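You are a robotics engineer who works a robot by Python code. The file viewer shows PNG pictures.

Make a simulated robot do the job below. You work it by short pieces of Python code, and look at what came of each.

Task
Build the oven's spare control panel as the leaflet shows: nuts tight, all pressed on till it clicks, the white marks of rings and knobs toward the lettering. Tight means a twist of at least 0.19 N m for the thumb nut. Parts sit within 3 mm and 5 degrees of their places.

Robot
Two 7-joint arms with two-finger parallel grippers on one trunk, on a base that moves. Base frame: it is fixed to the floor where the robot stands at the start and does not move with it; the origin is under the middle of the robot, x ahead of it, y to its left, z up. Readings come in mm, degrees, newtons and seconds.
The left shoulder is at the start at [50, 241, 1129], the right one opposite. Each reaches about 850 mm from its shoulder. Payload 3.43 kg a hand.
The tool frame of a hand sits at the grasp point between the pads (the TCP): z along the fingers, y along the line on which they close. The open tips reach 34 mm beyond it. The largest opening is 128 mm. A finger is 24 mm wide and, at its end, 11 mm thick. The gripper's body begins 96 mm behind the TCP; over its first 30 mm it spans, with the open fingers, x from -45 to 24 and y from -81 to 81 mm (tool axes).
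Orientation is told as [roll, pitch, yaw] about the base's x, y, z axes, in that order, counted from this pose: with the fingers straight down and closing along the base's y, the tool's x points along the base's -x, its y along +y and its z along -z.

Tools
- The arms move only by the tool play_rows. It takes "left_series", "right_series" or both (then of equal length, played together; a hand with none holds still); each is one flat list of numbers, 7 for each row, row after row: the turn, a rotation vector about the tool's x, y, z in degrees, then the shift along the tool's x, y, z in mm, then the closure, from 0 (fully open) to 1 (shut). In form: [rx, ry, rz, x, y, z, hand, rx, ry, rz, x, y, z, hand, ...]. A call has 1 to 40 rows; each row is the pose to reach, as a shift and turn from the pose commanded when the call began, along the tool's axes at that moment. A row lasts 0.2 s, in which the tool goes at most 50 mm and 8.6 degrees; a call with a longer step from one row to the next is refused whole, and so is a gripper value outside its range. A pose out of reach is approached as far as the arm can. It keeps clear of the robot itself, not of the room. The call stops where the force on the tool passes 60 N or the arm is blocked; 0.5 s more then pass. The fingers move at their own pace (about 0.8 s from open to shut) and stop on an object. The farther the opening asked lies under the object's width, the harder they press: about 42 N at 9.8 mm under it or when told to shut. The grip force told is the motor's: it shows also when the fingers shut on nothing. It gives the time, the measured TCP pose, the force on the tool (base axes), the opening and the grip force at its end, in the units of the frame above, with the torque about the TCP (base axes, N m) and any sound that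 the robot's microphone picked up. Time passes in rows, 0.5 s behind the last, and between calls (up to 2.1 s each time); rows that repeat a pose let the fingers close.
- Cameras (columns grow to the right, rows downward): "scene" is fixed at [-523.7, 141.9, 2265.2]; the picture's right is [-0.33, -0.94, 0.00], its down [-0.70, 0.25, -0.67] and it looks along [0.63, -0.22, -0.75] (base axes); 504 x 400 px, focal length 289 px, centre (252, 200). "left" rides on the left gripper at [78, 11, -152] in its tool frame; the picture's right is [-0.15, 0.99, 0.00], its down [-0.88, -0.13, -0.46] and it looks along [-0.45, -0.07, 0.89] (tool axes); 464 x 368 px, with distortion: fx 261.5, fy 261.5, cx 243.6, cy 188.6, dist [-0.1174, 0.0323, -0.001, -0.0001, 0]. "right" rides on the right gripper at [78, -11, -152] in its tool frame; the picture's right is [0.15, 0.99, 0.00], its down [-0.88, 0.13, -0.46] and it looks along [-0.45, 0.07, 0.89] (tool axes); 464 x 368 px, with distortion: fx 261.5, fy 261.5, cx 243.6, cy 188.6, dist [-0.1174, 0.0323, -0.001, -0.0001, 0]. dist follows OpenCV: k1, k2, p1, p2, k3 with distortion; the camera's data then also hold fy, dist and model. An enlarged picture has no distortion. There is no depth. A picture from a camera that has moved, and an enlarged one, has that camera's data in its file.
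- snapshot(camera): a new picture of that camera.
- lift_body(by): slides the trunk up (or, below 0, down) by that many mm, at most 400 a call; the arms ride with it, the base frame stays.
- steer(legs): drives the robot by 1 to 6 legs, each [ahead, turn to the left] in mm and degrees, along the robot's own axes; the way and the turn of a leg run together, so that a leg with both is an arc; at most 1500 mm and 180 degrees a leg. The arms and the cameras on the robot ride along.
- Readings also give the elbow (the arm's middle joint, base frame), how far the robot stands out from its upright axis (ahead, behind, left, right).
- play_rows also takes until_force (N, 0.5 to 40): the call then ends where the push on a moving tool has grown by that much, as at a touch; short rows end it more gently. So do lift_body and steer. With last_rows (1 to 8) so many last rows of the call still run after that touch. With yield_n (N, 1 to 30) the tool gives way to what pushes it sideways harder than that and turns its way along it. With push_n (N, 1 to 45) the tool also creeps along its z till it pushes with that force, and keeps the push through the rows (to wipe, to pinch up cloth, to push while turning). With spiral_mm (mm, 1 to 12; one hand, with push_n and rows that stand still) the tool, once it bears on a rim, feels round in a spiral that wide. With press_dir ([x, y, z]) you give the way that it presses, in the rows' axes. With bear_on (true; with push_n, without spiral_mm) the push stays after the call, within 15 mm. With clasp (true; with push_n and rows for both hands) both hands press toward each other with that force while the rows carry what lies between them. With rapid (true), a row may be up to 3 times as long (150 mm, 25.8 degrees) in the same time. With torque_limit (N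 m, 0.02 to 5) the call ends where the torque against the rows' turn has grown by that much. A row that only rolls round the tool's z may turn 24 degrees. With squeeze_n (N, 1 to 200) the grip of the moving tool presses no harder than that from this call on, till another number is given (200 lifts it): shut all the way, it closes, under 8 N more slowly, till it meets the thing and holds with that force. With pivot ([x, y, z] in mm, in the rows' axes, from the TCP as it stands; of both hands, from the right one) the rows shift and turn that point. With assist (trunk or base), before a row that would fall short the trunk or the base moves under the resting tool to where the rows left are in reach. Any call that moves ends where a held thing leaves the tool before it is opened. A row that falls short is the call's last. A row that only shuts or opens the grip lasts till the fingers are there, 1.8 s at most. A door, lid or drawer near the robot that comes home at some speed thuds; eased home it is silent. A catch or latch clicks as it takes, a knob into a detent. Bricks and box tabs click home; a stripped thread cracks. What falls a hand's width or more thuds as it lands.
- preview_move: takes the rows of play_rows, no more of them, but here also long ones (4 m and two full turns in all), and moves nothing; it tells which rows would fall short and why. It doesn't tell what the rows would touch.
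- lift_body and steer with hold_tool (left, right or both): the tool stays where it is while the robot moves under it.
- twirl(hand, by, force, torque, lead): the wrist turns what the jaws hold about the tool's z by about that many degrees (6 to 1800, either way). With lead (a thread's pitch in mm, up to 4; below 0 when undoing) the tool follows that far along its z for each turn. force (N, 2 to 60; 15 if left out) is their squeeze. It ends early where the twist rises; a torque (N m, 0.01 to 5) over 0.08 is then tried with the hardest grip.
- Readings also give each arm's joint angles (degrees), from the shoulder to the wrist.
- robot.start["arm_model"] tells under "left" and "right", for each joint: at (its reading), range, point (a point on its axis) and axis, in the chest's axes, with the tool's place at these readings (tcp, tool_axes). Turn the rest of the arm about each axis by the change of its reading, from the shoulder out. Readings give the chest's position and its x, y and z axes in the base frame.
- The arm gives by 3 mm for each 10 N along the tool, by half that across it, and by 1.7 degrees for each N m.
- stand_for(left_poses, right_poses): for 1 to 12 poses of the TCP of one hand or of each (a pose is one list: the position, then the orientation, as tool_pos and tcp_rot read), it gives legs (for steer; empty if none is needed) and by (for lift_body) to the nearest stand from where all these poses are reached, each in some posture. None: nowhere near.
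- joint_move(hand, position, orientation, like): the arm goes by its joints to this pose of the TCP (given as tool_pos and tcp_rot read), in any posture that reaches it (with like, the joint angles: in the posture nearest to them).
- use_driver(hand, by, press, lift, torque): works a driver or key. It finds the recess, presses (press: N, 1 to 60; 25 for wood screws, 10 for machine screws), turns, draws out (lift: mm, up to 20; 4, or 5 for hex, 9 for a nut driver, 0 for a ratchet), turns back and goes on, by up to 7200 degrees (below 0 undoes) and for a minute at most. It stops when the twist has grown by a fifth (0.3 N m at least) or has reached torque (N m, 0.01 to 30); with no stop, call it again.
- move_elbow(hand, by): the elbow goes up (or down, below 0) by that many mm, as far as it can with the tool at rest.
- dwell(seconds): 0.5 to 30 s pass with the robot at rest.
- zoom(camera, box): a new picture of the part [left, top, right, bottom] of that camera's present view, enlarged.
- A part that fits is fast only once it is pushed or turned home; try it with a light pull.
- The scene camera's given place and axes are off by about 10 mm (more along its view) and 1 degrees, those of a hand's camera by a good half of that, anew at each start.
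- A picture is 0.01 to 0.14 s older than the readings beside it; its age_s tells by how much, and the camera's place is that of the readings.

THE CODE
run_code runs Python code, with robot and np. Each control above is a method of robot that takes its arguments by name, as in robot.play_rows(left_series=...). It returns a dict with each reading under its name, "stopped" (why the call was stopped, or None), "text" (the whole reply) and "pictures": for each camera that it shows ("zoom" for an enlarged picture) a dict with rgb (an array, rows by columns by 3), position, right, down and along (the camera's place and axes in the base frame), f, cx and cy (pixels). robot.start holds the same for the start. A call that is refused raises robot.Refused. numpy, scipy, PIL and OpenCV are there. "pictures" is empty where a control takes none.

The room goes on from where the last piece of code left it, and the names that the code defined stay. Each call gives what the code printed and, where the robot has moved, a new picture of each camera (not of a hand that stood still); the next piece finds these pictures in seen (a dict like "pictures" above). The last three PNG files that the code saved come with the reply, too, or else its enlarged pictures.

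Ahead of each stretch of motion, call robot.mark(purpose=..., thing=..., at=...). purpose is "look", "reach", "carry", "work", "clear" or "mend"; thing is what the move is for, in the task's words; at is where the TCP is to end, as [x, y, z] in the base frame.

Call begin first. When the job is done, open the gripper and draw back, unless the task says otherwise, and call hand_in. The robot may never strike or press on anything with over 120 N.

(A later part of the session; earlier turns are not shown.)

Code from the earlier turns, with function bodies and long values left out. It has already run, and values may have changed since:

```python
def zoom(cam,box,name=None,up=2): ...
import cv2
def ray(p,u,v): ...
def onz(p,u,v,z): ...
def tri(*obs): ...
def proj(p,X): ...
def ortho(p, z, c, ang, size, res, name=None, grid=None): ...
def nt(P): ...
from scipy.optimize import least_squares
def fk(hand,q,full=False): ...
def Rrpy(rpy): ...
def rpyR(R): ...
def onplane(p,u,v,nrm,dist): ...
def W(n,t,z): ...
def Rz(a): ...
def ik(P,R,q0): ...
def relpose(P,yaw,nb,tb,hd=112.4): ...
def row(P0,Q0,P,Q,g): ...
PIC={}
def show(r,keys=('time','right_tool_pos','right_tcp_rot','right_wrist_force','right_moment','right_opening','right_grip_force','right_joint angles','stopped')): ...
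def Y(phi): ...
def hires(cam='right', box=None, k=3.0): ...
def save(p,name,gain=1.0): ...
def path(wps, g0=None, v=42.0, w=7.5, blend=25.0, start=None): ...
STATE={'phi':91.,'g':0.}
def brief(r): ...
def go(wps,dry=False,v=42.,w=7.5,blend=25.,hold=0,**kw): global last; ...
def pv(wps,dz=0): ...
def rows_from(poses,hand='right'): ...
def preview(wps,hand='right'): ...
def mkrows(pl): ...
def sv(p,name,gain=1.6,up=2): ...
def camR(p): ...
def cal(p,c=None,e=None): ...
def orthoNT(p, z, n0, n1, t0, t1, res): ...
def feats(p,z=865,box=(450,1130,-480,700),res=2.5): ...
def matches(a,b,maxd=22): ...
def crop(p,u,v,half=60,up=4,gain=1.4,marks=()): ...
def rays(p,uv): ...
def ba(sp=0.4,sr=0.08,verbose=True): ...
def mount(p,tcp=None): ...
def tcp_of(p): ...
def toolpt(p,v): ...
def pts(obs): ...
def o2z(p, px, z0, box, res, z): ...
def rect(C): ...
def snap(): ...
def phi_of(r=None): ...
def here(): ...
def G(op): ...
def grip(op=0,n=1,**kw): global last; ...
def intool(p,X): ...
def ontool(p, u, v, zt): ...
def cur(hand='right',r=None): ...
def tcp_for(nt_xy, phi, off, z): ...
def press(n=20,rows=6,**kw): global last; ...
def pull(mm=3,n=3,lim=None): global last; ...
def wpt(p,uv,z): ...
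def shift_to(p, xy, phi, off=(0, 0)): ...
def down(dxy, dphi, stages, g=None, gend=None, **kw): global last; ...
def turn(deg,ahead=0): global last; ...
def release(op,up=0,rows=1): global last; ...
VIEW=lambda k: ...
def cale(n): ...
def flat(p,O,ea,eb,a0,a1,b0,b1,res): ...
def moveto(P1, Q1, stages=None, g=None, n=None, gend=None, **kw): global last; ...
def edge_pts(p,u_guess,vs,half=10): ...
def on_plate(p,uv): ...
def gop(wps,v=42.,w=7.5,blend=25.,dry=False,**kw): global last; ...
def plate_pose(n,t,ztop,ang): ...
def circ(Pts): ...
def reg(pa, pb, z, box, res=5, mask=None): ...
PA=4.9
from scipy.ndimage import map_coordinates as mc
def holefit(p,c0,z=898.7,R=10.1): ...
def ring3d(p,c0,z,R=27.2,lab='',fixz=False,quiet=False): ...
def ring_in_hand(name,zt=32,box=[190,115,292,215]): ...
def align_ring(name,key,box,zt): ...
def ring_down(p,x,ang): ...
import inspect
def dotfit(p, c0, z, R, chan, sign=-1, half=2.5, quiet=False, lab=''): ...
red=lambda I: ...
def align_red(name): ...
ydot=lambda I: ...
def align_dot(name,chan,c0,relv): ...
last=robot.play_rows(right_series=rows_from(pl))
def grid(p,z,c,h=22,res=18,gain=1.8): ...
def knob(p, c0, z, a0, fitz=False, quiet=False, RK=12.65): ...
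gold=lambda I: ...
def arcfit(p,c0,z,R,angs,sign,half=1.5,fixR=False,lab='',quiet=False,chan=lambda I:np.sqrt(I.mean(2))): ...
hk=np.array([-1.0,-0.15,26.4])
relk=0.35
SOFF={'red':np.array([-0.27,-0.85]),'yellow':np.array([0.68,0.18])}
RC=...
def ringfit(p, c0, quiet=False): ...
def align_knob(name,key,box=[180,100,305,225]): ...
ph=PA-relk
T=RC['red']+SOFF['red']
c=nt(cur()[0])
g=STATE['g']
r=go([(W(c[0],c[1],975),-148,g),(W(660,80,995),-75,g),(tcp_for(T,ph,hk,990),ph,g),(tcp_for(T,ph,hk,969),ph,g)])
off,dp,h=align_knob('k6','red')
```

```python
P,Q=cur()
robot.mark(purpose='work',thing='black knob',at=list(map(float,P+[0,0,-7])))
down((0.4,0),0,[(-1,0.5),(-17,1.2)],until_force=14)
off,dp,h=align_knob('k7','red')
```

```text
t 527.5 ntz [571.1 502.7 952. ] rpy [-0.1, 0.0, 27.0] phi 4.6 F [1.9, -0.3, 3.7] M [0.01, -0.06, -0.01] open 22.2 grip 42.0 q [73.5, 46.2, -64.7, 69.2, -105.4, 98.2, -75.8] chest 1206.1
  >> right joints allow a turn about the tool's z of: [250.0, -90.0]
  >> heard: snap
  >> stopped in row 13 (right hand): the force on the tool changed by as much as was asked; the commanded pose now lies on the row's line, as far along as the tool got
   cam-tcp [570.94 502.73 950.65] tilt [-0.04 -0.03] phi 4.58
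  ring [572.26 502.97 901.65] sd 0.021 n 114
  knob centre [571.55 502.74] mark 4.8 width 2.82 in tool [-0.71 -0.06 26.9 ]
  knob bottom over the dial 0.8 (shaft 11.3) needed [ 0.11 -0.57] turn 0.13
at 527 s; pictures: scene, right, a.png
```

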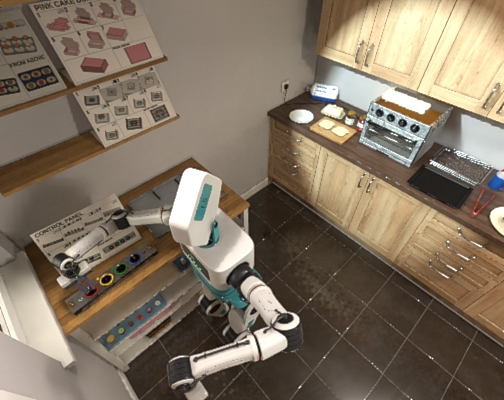

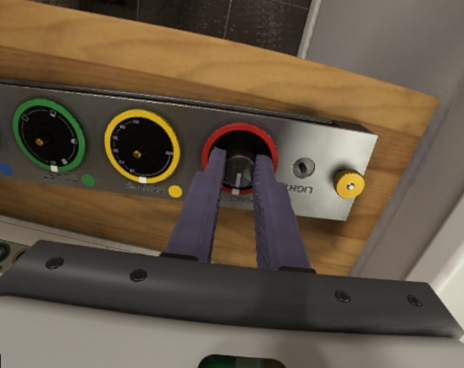

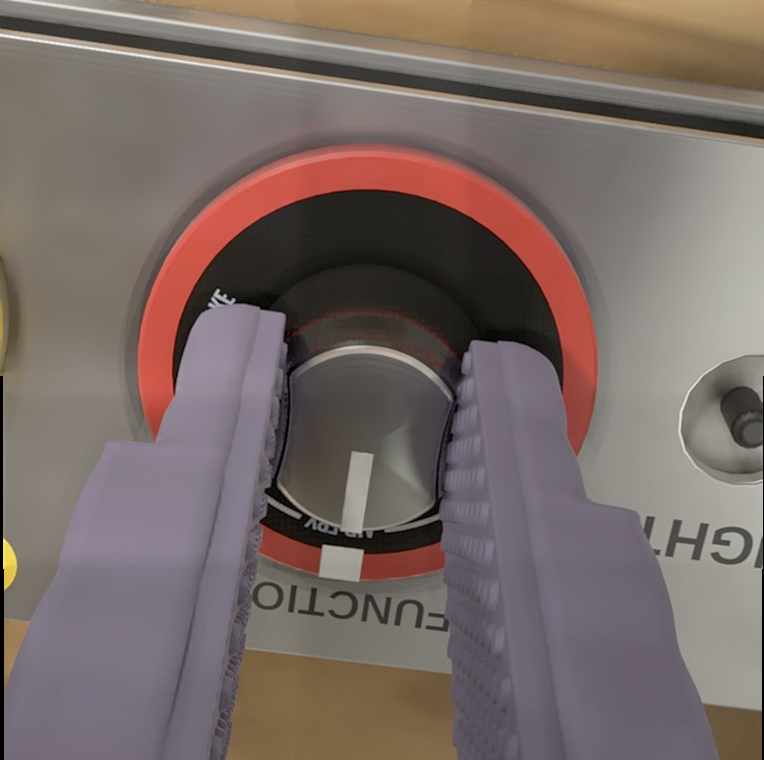

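```python
P,Q=cur(); c=nt(P)
robot.mark(purpose='clear',thing='black knob',at=list(map(float,P+[0,0,1])))
release(38,up=1.0)
robot.mark(purpose='reach',thing='black knob',at=list(map(float,W(703.5,-277.9,910))))
c=nt(cur()[0])
r=go([(W(c[0],c[1],992),4.6,G(38)),(W(650,70,990),-110,G(38))])
if r is not None:
    turn(-32)
    r=go([(W(703.5,-277.9,965),-142,G(38)),(W(703.5,-277.9,932),-142,G(38))])
    if r is not None:
        here(); p=PIC['k8']=hires('right',[190,115,292,215],6); save(p,'a',1.7); c,a=knob(p,(703.5,-277.9),883.5,38)
```

```text
t 528.5 ntz [570.2 502.1 950.9] rpy [-0.2, -0.1, 27.2] phi 4.8 F [-0.5, -0.8, -0.2] M [0.01, -0.01, -0.04] open 38.0 grip 0.1 q [73.4, 46.4, -64.7, 69.7, -105.4, 98.2, -75.5] chest 1206.1
  >> right joints allow a turn about the tool's z of: [250.0, -90.0]
t 532.8 ntz [649.8  70.7 989.6] rpy [-0.1, 0.3, -87.7] phi -110.1 F [-0.1, 1.0, 0.0] M [-0.01, 0.04, 0.01] open 38.0 grip 0.1 q [65.8, 143.5, -77.4, 143.9, -80.2, 72.9, 20.6] chest 1207.3
  >> right joints allow a turn about the tool's z of: [150.0, -190.0]
t 534.8 ntz [ 644.7 -189.   990.2] rpy [-0.1, 0.3, -119.5] phi -141.9 F [0.5, -0.1, -0.3] M [0.02, -0.01, 0.03] open 38.0 grip 0.0 q [65.7, 143.4, -77.3, 144.0, -80.2, 72.8, 20.7] chest 1207.3
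   heading 57.5 base [ 193.2  -49.6 1207.3] shoulder [ 423.4 -136.7 1207.3]
t 536.5 ntz [ 701.1 -277.6  931.5] rpy [-0.2, 0.2, -119.5] phi -141.9 F [0.0, -0.2, 0.0] M [0.0, 0.0, 0.0] open 38.0 grip 0.1 q [69.6, 142.9, -96.1, 125.6, -86.9, 65.3, 0.5] chest 1210.6
  >> right joints allow a turn about the tool's z of: [170.0, -170.0]
   cam-tcp [ 702.04 -276.75  931.62] tilt [-0.14  0.19] phi -141.92
  knob centre [ 702.23 -278.84] mark 36.7 width 2.82 in tool [-2.56  1.95 48.24]
at 536 s; pictures: scene, right, left, a.png
```

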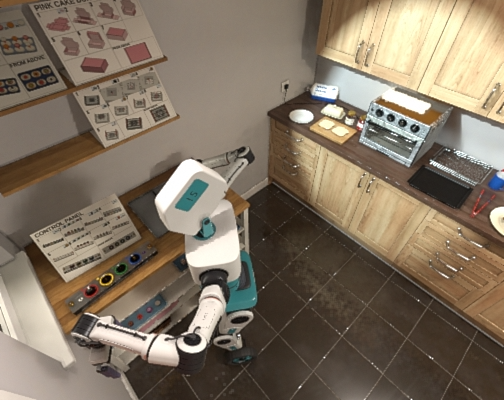

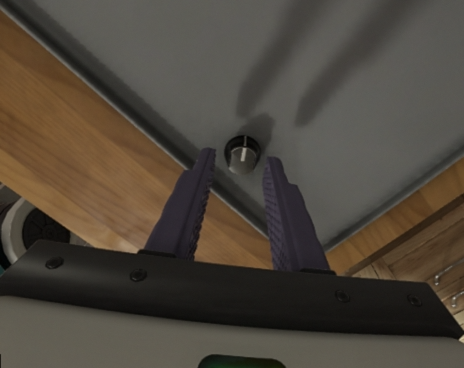

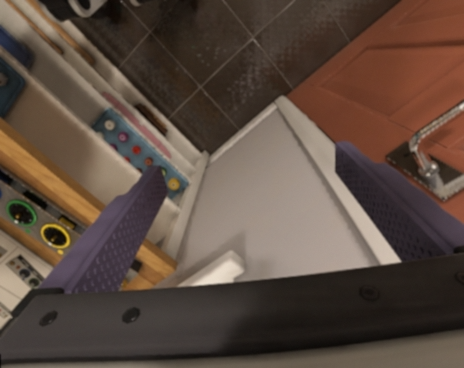

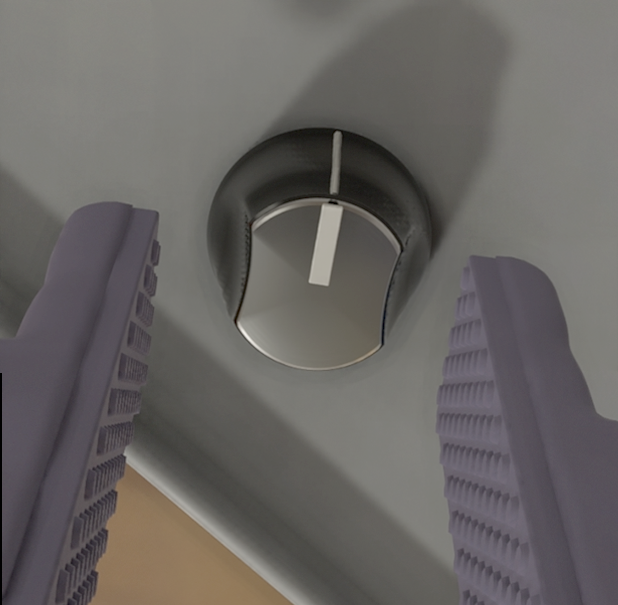

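```python
def knob2(p,c0,z,a0,quiet=False):
    c,a=knob(p,c0,z,a0,quiet=True)
    c2,R=arcfit(p,c,z-0.8,12.8,np.r_[a+180+np.arange(-50,51,3),a+np.arange(-50,-10,3),a+np.arange(12,51,3)],-1,half=1.4,quiet=True)
    h=intool(p,W(*c2,z))
    with np.printoptions(precision=2): print('  knob: bar says',c,'rim says',c2,'R %.2f mark %.1f'%(R,a),'in tool',h)
    return c2,a,h
c,a,h=knob2(p,(703.5,-277.9),883.5,38)
d,dp=shift_to(p,c,a-180,(0,0,48)); print(d,dp)
down(d*0.8,dp,[(-14,6),(-21.5,3)],g=G(34),until_force=5)
p=PIC['k9']=hires('right',[190,115,292,215],6); save(p,'a',1.7); c,a,h=knob2(p,c,883.5,a)
```

```text
knob: bar says [ 702.23 -278.84] rim says [ 703.18 -278.15] R 12.83 mark 36.7 in tool [-1.39  1.98 48.24]
[ 0.1 -2.4] -1.3825404255755132
t 538.0 ntz [ 703.3 -279.2  912.2] rpy [-0.1, -0.2, -120.9] phi -143.3 F [-0.2, 0.9, -1.2] M [0.0, -0.01, -0.04] open 34.3 grip 0.0 q [69.6, 141.0, -99.9, 124.2, -89.0, 62.6, 2.3] chest 1210.5
  >> right joints allow a turn about the tool's z of: [170.0, -170.0]
   cam-tcp [ 703.08 -279.22  911.73] tilt [-0.07 -0.23] phi -143.29
  knob: bar says [ 701.32 -278.96] rim says [ 702.27 -278.27] R 12.78 mark 36.7 in tool [ 0.24 -1.16 27.75]
at 538 s; pictures: scene, right, a.png
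```

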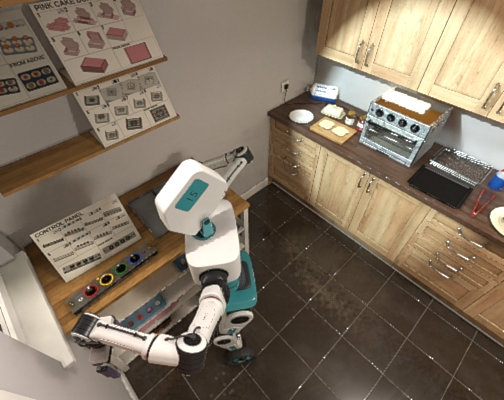

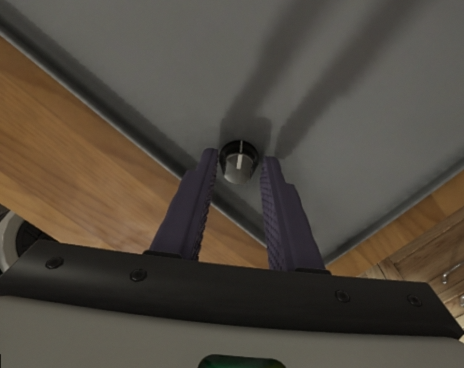

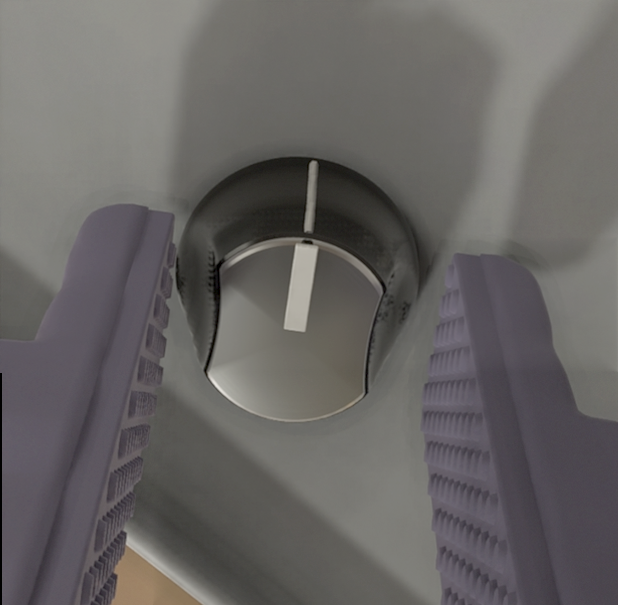

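```python
P,Q=cur(); d=nt(Q@np.array([0,-0.9,0]))[:2]
down(d,0,[(-1.2,0.6)],gend=G(8))
p=PIC['k10']=hires('right',[190,115,292,215],6); c,a,h=knob2(p,c,883.5,a)
hk=h.copy(); relk=a-(rpyR(tcp_of(p)[1])[2]-22.4); print(hk,relk,last['right_opening'])
def align_knob(name,key,box=[180,100,305,225]):
    global hk
    p=PIC[name]=hires('right',box,6); save(p,'a',1.7); P,Q=tcp_of(p)
    x=ringfit(p,RC[key]); top=nt(P+Q@hk); ph=rpyR(Q)[2]-22.4
    c,a,h=knob2(p,top[:2],top[2],ph+relk)
    b=nt(P+Q@(hk+[0,0,19.9])); off=x[:2]+SOFF[key]-b[:2]; dp=(PA-a+180)%360-180
    with np.printoptions(precision=2): print('  knob bottom over the dial %.1f (shaft 11.3)'%(b[2]-x[2]),'needed',off,'turn %.2f'%dp)
    return off,dp,b[2]-x[2]
if 20<last['right_opening']<25:
    ph=PA-relk; T=RC['yellow']+SOFF['yellow']; print(ph)
    robot.mark(purpose='carry',thing='black knob',at=list(map(float,tcp_for(T,ph,hk,951))))
    c=nt(cur()[0]); g=STATE['g']
    r=go([(W(c[0],c[1],980),STATE['phi'],g),(W(650,-20,995),-155,g),(W(595,200,995),-170,g),(tcp_for(T,ph,hk,990),ph,g),(tcp_for(T,ph,hk,967),ph,g)])
    if r is not None:
        here(); off,dp,h=align_knob('k11','yellow')
```

```text
t 539.3 ntz [ 701.9 -279.4  910.1] rpy [-0.1, -0.2, -120.9] phi -143.3 F [0.5, 1.3, -0.5] M [-0.01, 0.02, 0.01] open 23.0 grip 42.2 q [69.6, 140.9, -100.2, 124.4, -89.4, 62.3, 2.7] chest 1210.5
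  >> right_mean force: [0.02, -0.17, 0.0]
  >> right joints allow a turn about the tool's z of: [170.0, -170.0]
   cam-tcp [ 701.99 -278.91  910.2 ] tilt [-0.13 -0.15] phi -143.29
  knob: bar says [ 701.27 -278.87] rim says [ 702.21 -278.17] R 12.83 mark 36.7 in tool [ 0.33 -0.08 26.81]
[ 0.3 -0.1 26.8] 180.0179231437518 23.0
-175.1179231437518
t 544.2 ntz [582.  421.7 964.8] rpy [-0.4, 0.1, -152.7] phi -175.1 F [-0.5, 0.7, -0.1] M [0.01, -0.02, 0.0] open 22.1 grip 42.4 q [84.6, 4.9, -78.3, 44.9, -101.9, 93.8, 91.6] chest 1210.3
  >> right joints allow a turn about the tool's z of: [80.0, -260.0]
   cam-tcp [582.11 421.63 965.41] tilt [-0.27  0.14] phi -175.15
  ring [580.19 421.75 903.9 ] sd 0.019 n 98
  knob: bar says [581.36 421.49] rim says [582.53 421.71] R 12.81 mark 5.2 in tool [ 0.27 -0.1  26.81]
  knob bottom over the dial 15.4 (shaft 11.3) needed [-1.78  0.17] turn -0.29
at 544 s; pictures: scene, right, a.png
```

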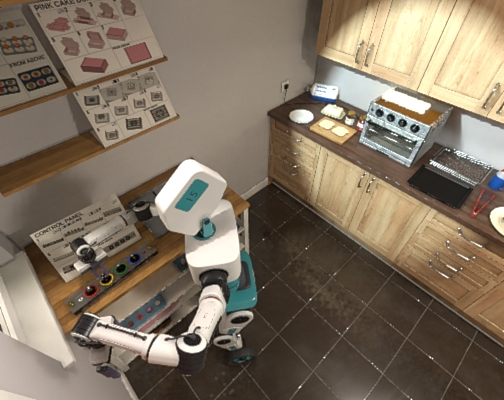

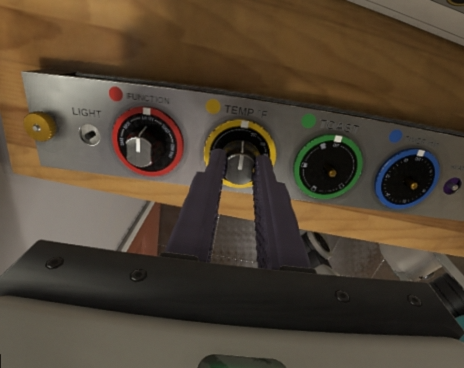

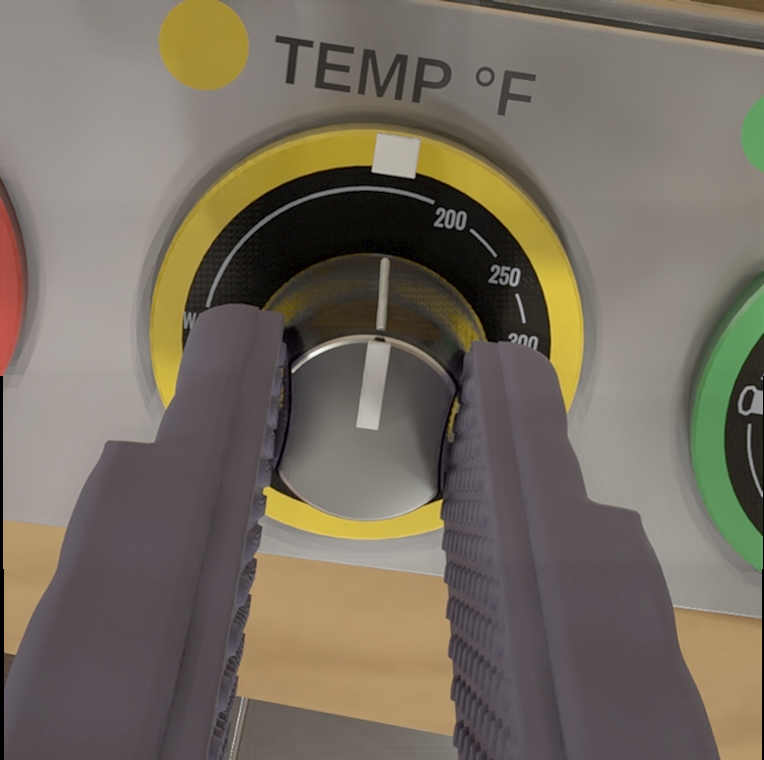

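```python
PIC['k11w']=hires('right',[90,110,464,225],6)
down(off*0.6,dp,[(-2,0.7),(-8.0,1.0)],until_force=4)
off,dp,h=align_knob('k12','yellow')
```

```text
t 546.2 ntz [578.2 421.1 956.5] rpy [-0.3, 0.1, -152.7] phi -175.1 F [0.1, 0.5, -0.3] M [0.0, -0.05, -0.03] open 22.1 grip 42.2 q [83.8, 4.8, -78.6, 45.0, -102.2, 93.1, 92.0] chest 1210.3
  >> right joints allow a turn about the tool's z of: [80.0, -260.0]
   cam-tcp [578.49 421.54 956.9 ] tilt [-0.18  0.08] phi -175.10
  ring [579.31 422.05 903.08] sd 0.020 n 118
  knob: bar says [577.88 421.89] rim says [579.02 422.06] R 12.84 mark 5.2 in tool [ 0.23 -0.06 26.81]
  knob bottom over the dial 7.5 (shaft 11.3) needed [0.85 0.12] turn -0.31
at 546 s; pictures: scene, right, a.png
```

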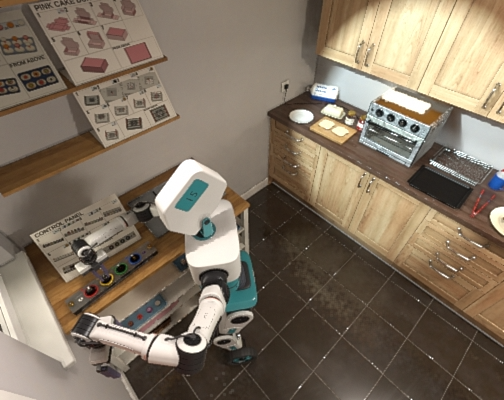

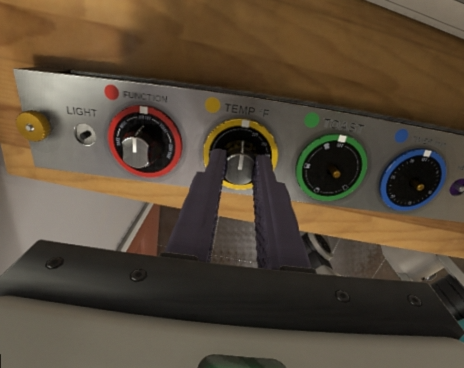

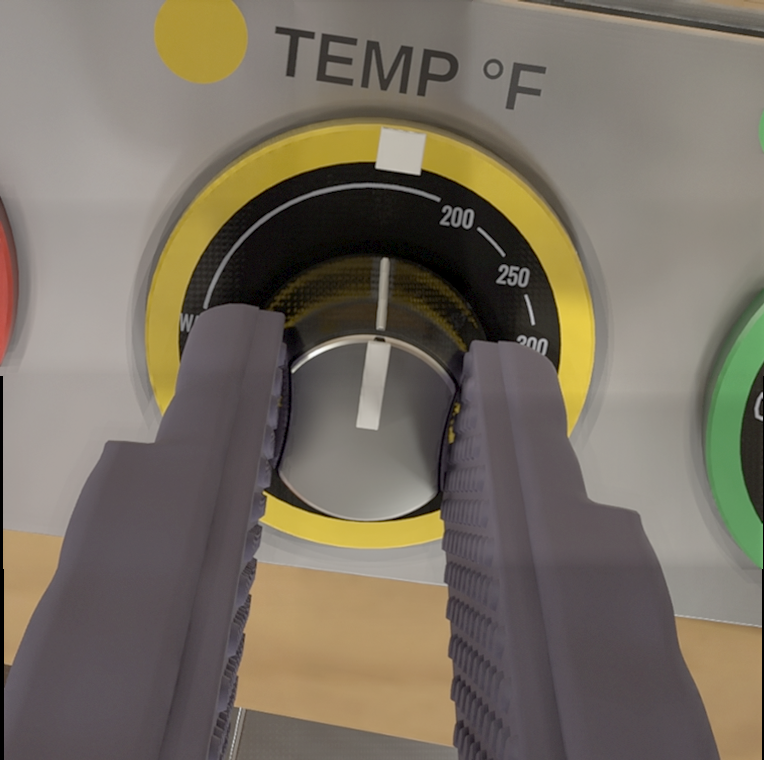

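```python
P,Q=cur()
robot.mark(purpose='work',thing='black knob',at=list(map(float,P+[0,0,-7])))
down((0.6,0.1),0,[(-1,0.5),(-17,1.2)],until_force=14)
off,dp,h=align_knob('k13','yellow')
for n,key in [('k11w','green'),('k11w','blue'),('k4w','green'),('k4w','yellow')]:
    try:
        x=ringfit(PIC[n],RC[key],quiet=True)
        s,R=dotfit(PIC[n],x[:2],x[2]+11.0,3.0,lambda I:I[...,0],half=1.6,quiet=True)
        with np.printoptions(precision=2): print(n,key,x,'shaft-ring',s-x[:2],'R %.2f'%R)
    except Exception as e: print(n,key,e)
```

```text
t 549.9 ntz [579.9 420.8 950.8] rpy [-0.1, -0.1, -152.8] phi -175.2 F [-0.1, -2.0, 2.8] M [-0.1, -0.04, -0.05] open 22.1 grip 42.3 q [83.3, 4.3, -78.9, 44.0, -102.3, 92.4, 91.3] chest 1210.1
  >> right joints allow a turn about the tool's z of: [80.0, -260.0]
  >> heard: snap
  >> stopped in row 16 (right hand): the force on the tool changed by as much as was asked; the commanded pose now lies on the row's line, as far along as the tool got
   cam-tcp [579.6  421.35 950.71] tilt [-0.08  0.01] phi -175.17
  ring [579.35 421.79 903.22] sd 0.020 n 119
  knob: bar says [578.48 421.85] rim says [579.58 422.01] R 12.86 mark 5.2 in tool [ 0.22 -0.03 26.81]
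  knob bottom over the dial 0.7 (shaft 11.3) needed [ 0.3  -0.13] turn -0.30
numpy/_core/fromnumeric.py:3860: RuntimeWarning: Mean of empty slice.
  return _methods._mean(a, axis=axis, dtype=dtype,
numpy/_core/_methods.py:144: RuntimeWarning: invalid value encountered in scalar divide
  ret = ret.dtype.type(ret / rcount)
k11w green too many indices for array: array is 1-dimensional, but 2 were indexed
k11w blue [594.23 259.03 903.99] shaft-ring [0.12 0.12] R 2.99
k4w green [585.14 340.21 902.4 ] shaft-ring [ 0.53 -0.44] R 3.00
k4w yellow [578.54 421.21 901.93] shaft-ring [0.66 0.13] R 2.99
at 550 s; pictures: scene, right, a.png
```

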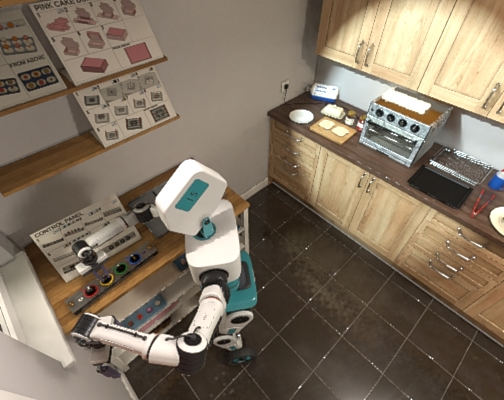

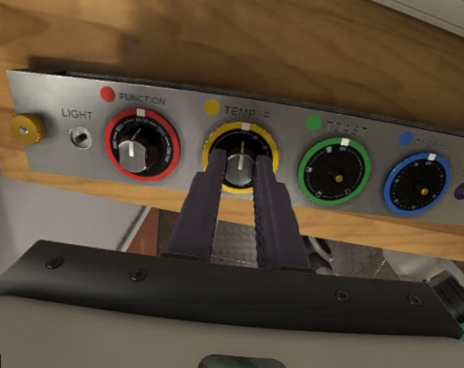

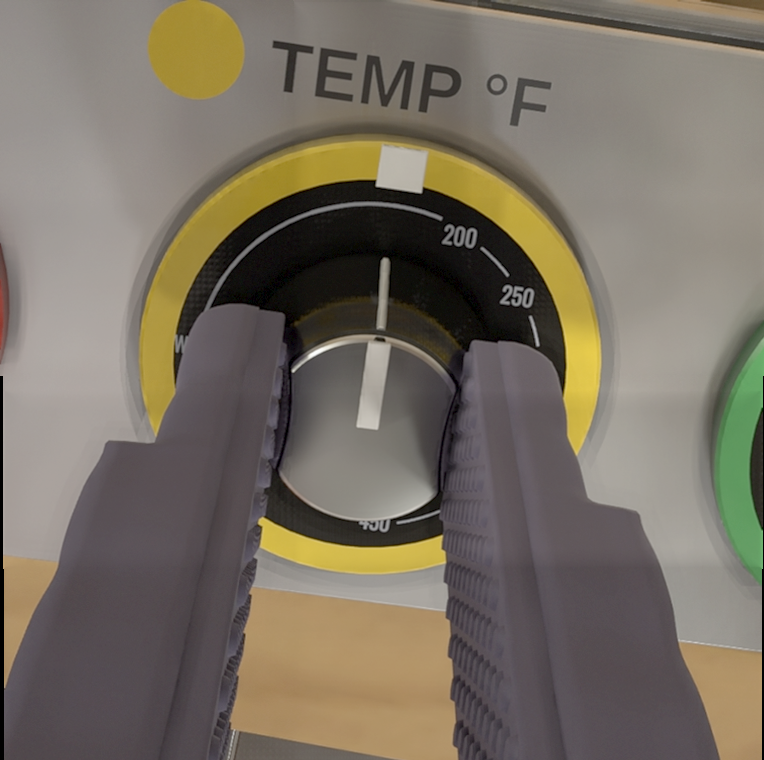

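```python
SOFF['green']=np.array([0.45,-0.55]); SOFF['blue']=np.array([0.1,0.15])
src=inspect.getsource(ringfit).replace('>0.55','>0.36'); exec(src)
ringfit(PIC['k11w'],RC['green'])
P,Q=cur(); c=nt(P)
robot.mark(purpose='clear',thing='black knob',at=list(map(float,P+[0,0,1])))
release(38,up=1.0)
robot.mark(purpose='reach',thing='black knob',at=list(map(float,W(992,-302,911))))
c=nt(cur()[0])
wp=[(W(c[0],c[1],992),-175,G(38)),(W(640,130,995),-140,G(38)),(W(940,-250,975),-66,G(36)),(W(992,-302,955),-60,G(36)),(W(992,-302,932),-60,G(36))]
r=go(wp)
if r is not None:
    here(); p=PIC['k14']=hires('right',[190,115,292,215],6); save(p,'a',1.7); c,a,h=knob2(p,(992,-302),883.5,-60)
    A,_=orthoNT(cal(p),876,950,1040,-345,-255,8); save(A,'b',1.8)
```

```text
ring [587.17 340.4  903.79] sd 0.021 n 173
t 550.5 ntz [579.  422.4 950.5] rpy [0.1, 0.1, -153.0] phi -175.4 F [-0.1, 0.4, -0.7] M [0.01, -0.01, 0.02] open 38.5 grip 0.1 q [83.4, 4.0, -78.9, 43.7, -102.3, 92.5, 91.7] chest 1210.2
  >> right joints allow a turn about the tool's z of: [80.0, -260.0]
t 556.0 ntz [ 992.3 -302.6  930.3] rpy [0.0, 0.1, -37.6] phi -60.0 F [-0.2, -0.6, 0.4] M [0.03, -0.03, 0.01] open 36.5 grip 0.0 q [66.2, 90.6, -80.4, 35.0, -78.0, 82.1, -118.9] chest 1207.7
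  >> right joints allow a turn about the tool's z of: [290.0, -50.0]
   cam-tcp [ 991.89 -302.41  930.85] tilt [0.07 0.09] phi -60.02
  knob: bar says [ 991.2  -302.87] rim says [ 991.44 -303.17] R 12.86 mark -58.5 in tool [-0.82 -0.63 47.91]
at 556 s; pictures: scene, right, a.png, b.png
```

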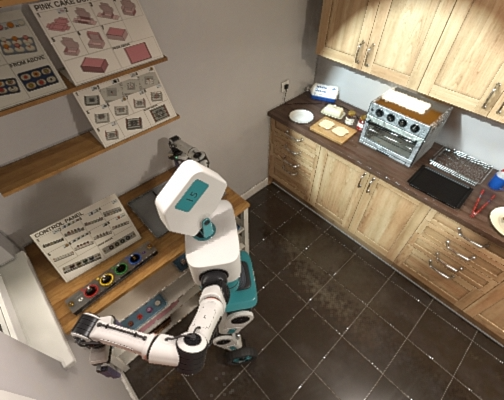

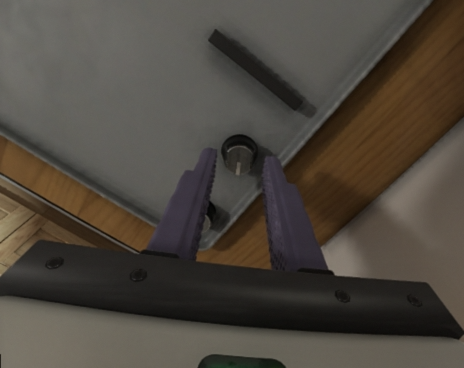

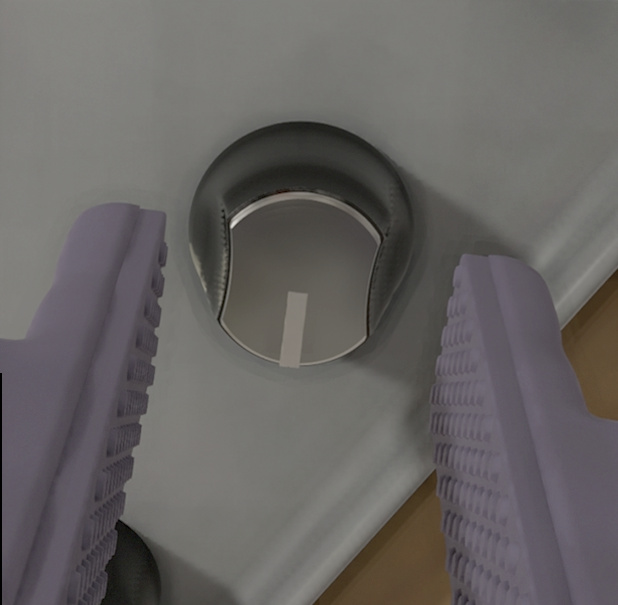

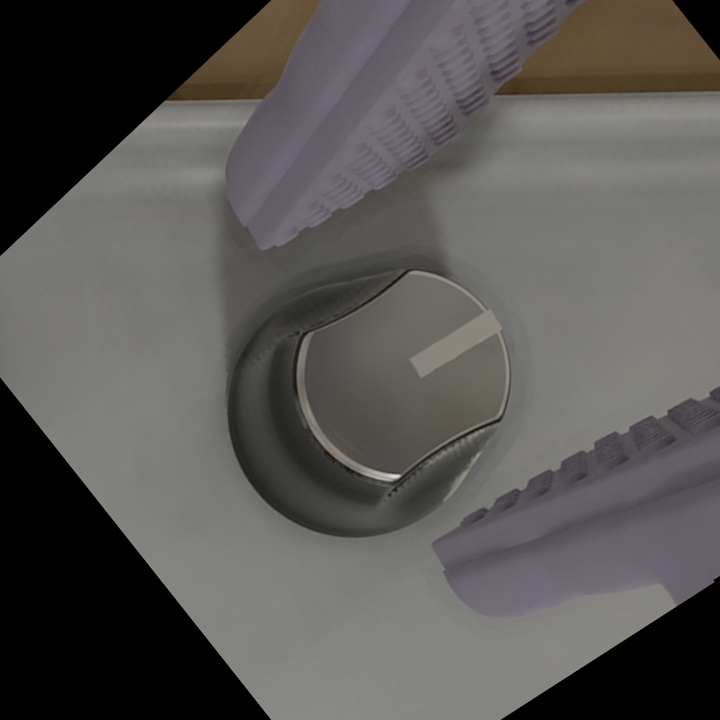

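```python
d,dp=shift_to(p,c,a,(0,0,48)); print(d,dp)
down(d*0.7,dp,[(-13,6),(-20.2,3)],g=G(32),until_force=5)
p=PIC['k15']=hires('right',[190,115,292,215],6); save(p,'a',1.7); c,a,h=knob2(p,c,883.5,a)
```

```text
[-0.1 -1. ] 1.4969875002846038
t 557.6 ntz [ 993.  -302.5  911.9] rpy [0.2, 0.1, -36.1] phi -58.5 F [-0.2, 0.7, -0.7] M [-0.02, 0.0, -0.03] open 32.6 grip 0.0 q [63.2, 88.9, -82.7, 32.8, -73.5, 79.1, -121.7] chest 1207.7
  >> right joints allow a turn about the tool's z of: [290.0, -50.0]
   cam-tcp [ 993.16 -302.66  911.75] tilt [0.21 0.1 ] phi -58.56
  knob: bar says [ 991.74 -302.61] rim says [ 991.95 -302.89] R 12.84 mark -58.7 in tool [ 0.53 -1.31 28.1 ]
at 558 s; pictures: scene, right, a.png
```

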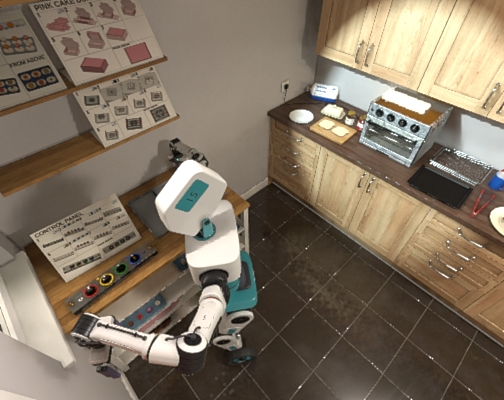

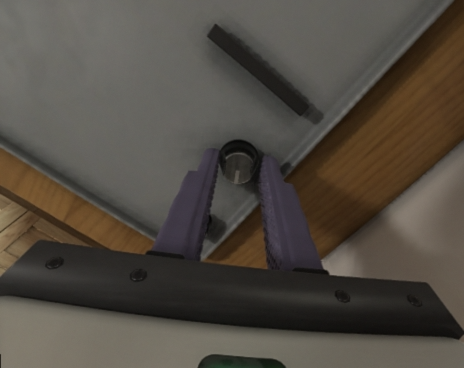

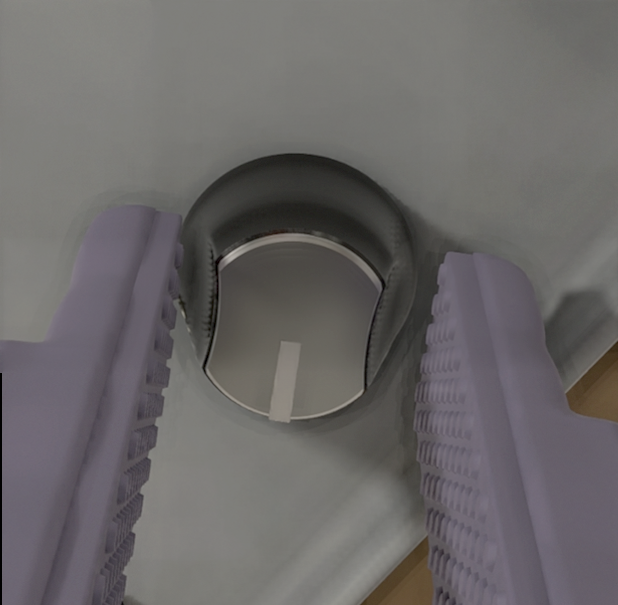

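```python
P,Q=cur(); d=nt(Q@np.array([0,-1.0,0]))[:2]
down(d,0,[(-1.3,0.65)],gend=G(8))
p=PIC['k16']=hires('right',[190,115,292,215],6); c,a,h=knob2(p,c,883.5,a)
hk=h.copy(); relk=a-(rpyR(tcp_of(p)[1])[2]-22.4); print(hk,relk,last['right_opening'])
if 20<last['right_opening']<25:
    ph=PA-relk; T=RC['green']+SOFF['green']; print(ph)
    robot.mark(purpose='carry',thing='black knob',at=list(map(float,tcp_for(T,ph,hk,951))))
    c=nt(cur()[0]); g=STATE['g']
    r=go([(W(c[0],c[1],980),STATE['phi'],g),(W(660,70,998),-15,g),(tcp_for(T,ph,hk,992),ph,g),(tcp_for(T,ph,hk,968),ph,g)])
    if r is not None:
        here(); off,dp,h=align_knob('k17','green')
```

```text
t 558.9 ntz [ 992.6 -303.6  909.6] rpy [0.1, 0.1, -36.0] phi -58.4 F [-0.7, -0.4, 1.1] M [0.0, 0.02, 0.02] open 22.7 grip 41.8 q [62.8, 89.2, -83.0, 33.3, -73.0, 78.8, -121.7] chest 1207.7
  >> right_mean force: [0.12, -0.29, -0.09]
  >> right joints allow a turn about the tool's z of: [290.0, -50.0]
   cam-tcp [ 992.64 -303.52  910.01] tilt [0.15 0.09] phi -58.44
  knob: bar says [ 994.69 -285.12] rim says [ 993.83 -285.45] R 13.19 mark -49.3 in tool [14.72 10.33 26.98]
[14.7 10.3 27. ] 9.176095161728043 22.7
-4.276095161728042
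t 563.9 ntz [599.4 328.4 967.5] rpy [0.2, -0.1, 18.1] phi -4.3 F [0.1, -0.6, -0.2] M [0.0, 0.0, -0.01] open 22.8 grip 42.2 q [82.0, 26.3, -78.4, 78.9, -98.7, 96.3, -66.8] chest 1209.7
  >> right joints allow a turn about the tool's z of: [240.0, -100.0]
   cam-tcp [599.37 328.08 968.3 ] tilt [ 0.21 -0.11] phi -4.34
  ring [586.33 339.77 903.95] sd 0.020 n 123
  knob: bar says [568.26 337.05] rim says [567.59 335.92] R 12.46 mark 7.7 in tool [32.37  5.57 26.93]
  knob bottom over the dial 18.3 (shaft 11.3) needed [ 1.17 -0.17] turn -2.83
at 564 s; pictures: scene, right, a.png
```

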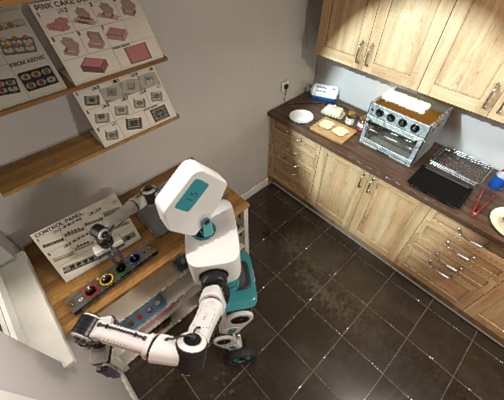

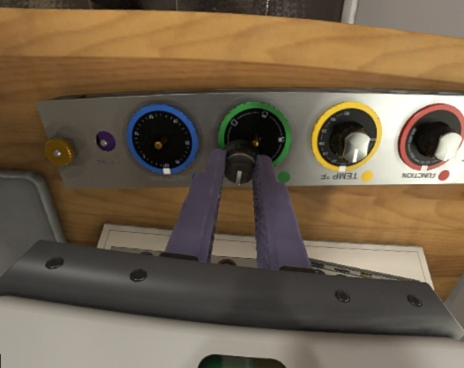

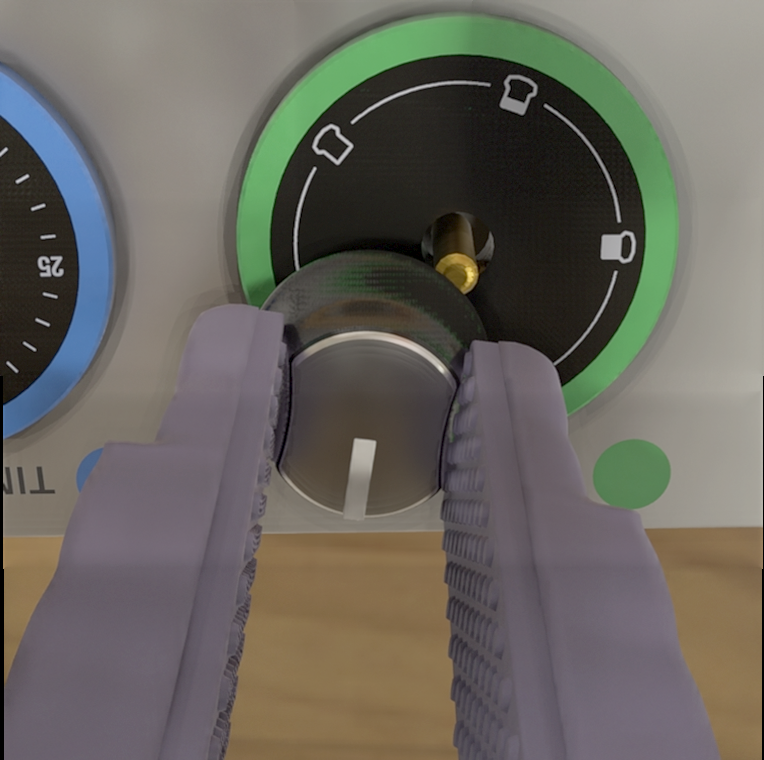

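```python
src=inspect.getsource(knob).replace("R=cv2.matchTemplate(g,T.astype(np.float32),cv2.TM_CCORR); _,m,_,(x,y)=cv2.minMaxLoc(R)",
"R=cv2.matchTemplate(g,T.astype(np.float32),cv2.TM_CCORR); Y_,X_=np.mgrid[:R.shape[0],:R.shape[1]]; R[np.hypot(h-(Y_+len(T)/2)/res-7.2*np.cos(np.radians(a0)),h-(X_+len(T)/2)/res-7.2*np.sin(np.radians(a0)))>4.5]=-9; _,m,_,(x,y)=cv2.minMaxLoc(R)")
exec(src)
c,a,h=knob2(PIC['k16'],(991.95,-302.9),883.5,-58.5)
p=PIC['k17']; P,Q=tcp_of(p); top=nt(P+Q@[0.5,0,27.0]); ph0=rpyR(Q)[2]-22.4
c,a,h=knob2(p,top[:2],top[2],ph0)
hk=h.copy(); relk=a-ph0; print(hk,relk)
x=ringfit(p,RC['green']); s,R=dotfit(p,x[:2],x[2]+11.0,3.0,lambda I:I[...,0],half=1.6); print(s-x[:2])
```

```text
knob: bar says [ 992.21 -302.64] rim says [ 992.38 -302.88] R 12.84 mark -58.5 in tool [ 0.61 -0.01 26.92]
  knob: bar says [598.33 328.02] rim says [598.8  327.89] R 12.85 mark -4.4 in tool [ 0.64 -0.05 27.  ]
[ 0.6 -0.  27. ] -0.03580986219567617
  ring [586.33 339.77 903.95] sd 0.020 n 123
 centre [586.78 339.19] R 2.99 sd 0.022 n 47
[ 0.4 -0.6]
at 564 s; pictures: none, as the robot has not moved
```

```python
d,dp=shift_to(p,x[:2]+SOFF['green'],PA-relk,hk+[0,0,19.9]); print(d,dp)
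P,Q=cur()
robot.mark(purpose='carry',thing='black knob',at=list(map(float,P+W(d[0],d[1],-17))))
pl=[(P+W(d[0]*f,d[1]*f,z),Rz(dp*f)@Q,STATE['g']) for f,z in [(0.2,0),(0.55,-0.5),(0.85,-1.2),(1,-2),(1,-3.2)]]
last=robot.play_rows(right_series=rows_from(pl)); STATE['phi']+=dp; brief(last); here()
off,dp,h=align_knob('k18','green')
```

```text
[-12.   11.3] 9.32312179538738
t 565.0 ntz [588.1 339.  964.5] rpy [0.1, 0.0, 27.4] phi 5.0 F [-0.1, 0.4, -0.1] M [-0.02, 0.0, -0.02] open 22.8 grip 42.0 q [82.2, 23.7, -79.2, 76.6, -98.8, 95.6, -75.6] chest 1209.6
  >> right joints allow a turn about the tool's z of: [250.0, -90.0]
   cam-tcp [588.63 338.58 964.26] tilt [0.17 0.01] phi 4.99
  ring [587.01 339.19 902.29] sd 0.019 n 97
  knob: bar says [588.   338.25] rim says [588.49 338.24] R 12.87 mark 5.2 in tool [ 0.62 -0.03 27.  ]
  knob bottom over the dial 14.8 (shaft 11.3) needed [-1.01  0.33] turn -0.26
at 565 s; pictures: scene, right, a.png
```

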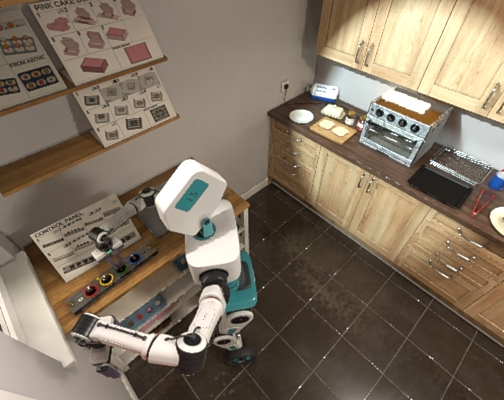

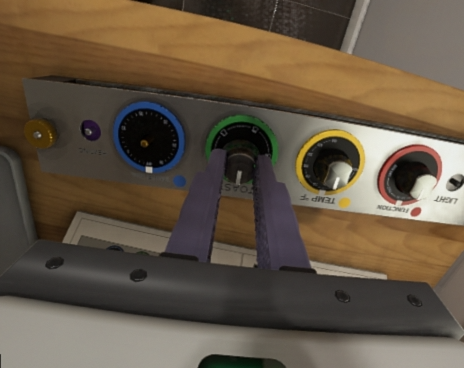

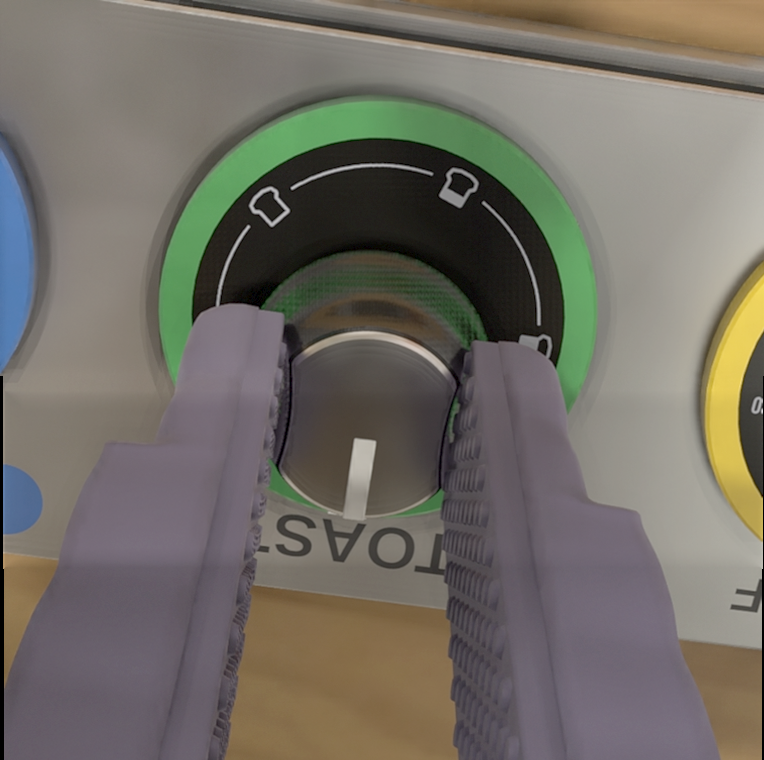

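```python
PIC['k18w']=hires('right',[20,95,190,190],6)
r=down(off*0.45,dp,[(-2,0.7),(-7.5,1.0)],until_force=4)
off,dp,h=align_knob('k19','green')
if not r['stopped'] and h<9 and np.linalg.norm(off)<1.3:
    P,Q=cur()
    robot.mark(purpose='work',thing='black knob',at=list(map(float,P+[0,0,-7])))
    down(off*0.6,0,[(-1,0.5),(-17,1.2)],until_force=14)
    off,dp,h=align_knob('k20','green')
save(PIC['k18w'],'b',1.5)
```

```text
t 567.2 ntz [587.9 339.7 957.2] rpy [0.0, 0.0, 27.3] phi 4.9 F [1.0, -0.5, 0.2] M [-0.04, -0.05, 0.03] open 22.8 grip 42.1 q [81.6, 23.3, -79.6, 76.1, -99.2, 94.9, -75.8] chest 1209.6
  >> right joints allow a turn about the tool's z of: [250.0, -90.0]
   cam-tcp [588.34 340.28 957.06] tilt [ 0.09 -0.03] phi 4.91
  ring [587.46 340.57 903.15] sd 0.021 n 111
  knob: bar says [587.68 340.9 ] rim says [588.23 340.87] R 12.92 mark 5.0 in tool [ 0.57 -0.04 27.  ]
  knob bottom over the dial 6.9 (shaft 11.3) needed [-0.27 -0.89] turn -0.15
t 570.8 ntz [588.1 339.8 949.6] rpy [0.2, -0.1, 27.4] phi 5.0 F [1.3, 0.0, 2.4] M [0.01, -0.04, -0.02] open 22.8 grip 42.6 q [81.0, 23.6, -79.9, 76.6, -99.7, 94.2, -75.6] chest 1209.5
  >> right joints allow a turn about the tool's z of: [250.0, -90.0]
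  >> heard: snap
  >> stopped in row 15 (right hand): the force on the tool changed by as much as was asked; the commanded pose now lies on the row's line, as far along as the tool got
   cam-tcp [587.56 338.87 950.11] tilt [ 0.22 -0.07] phi 4.95
  ring [586.06 338.53 903.33] sd 0.020 n 116
  knob: bar says [585.94 337.94] rim says [586.5  337.91] R 12.91 mark 5.0 in tool [ 0.56 -0.05 27.  ]
  knob bottom over the dial 0.4 (shaft 11.3) needed [ 0.08 -0.01] turn -0.14
at 571 s; pictures: scene, right, a.png, b.png
```

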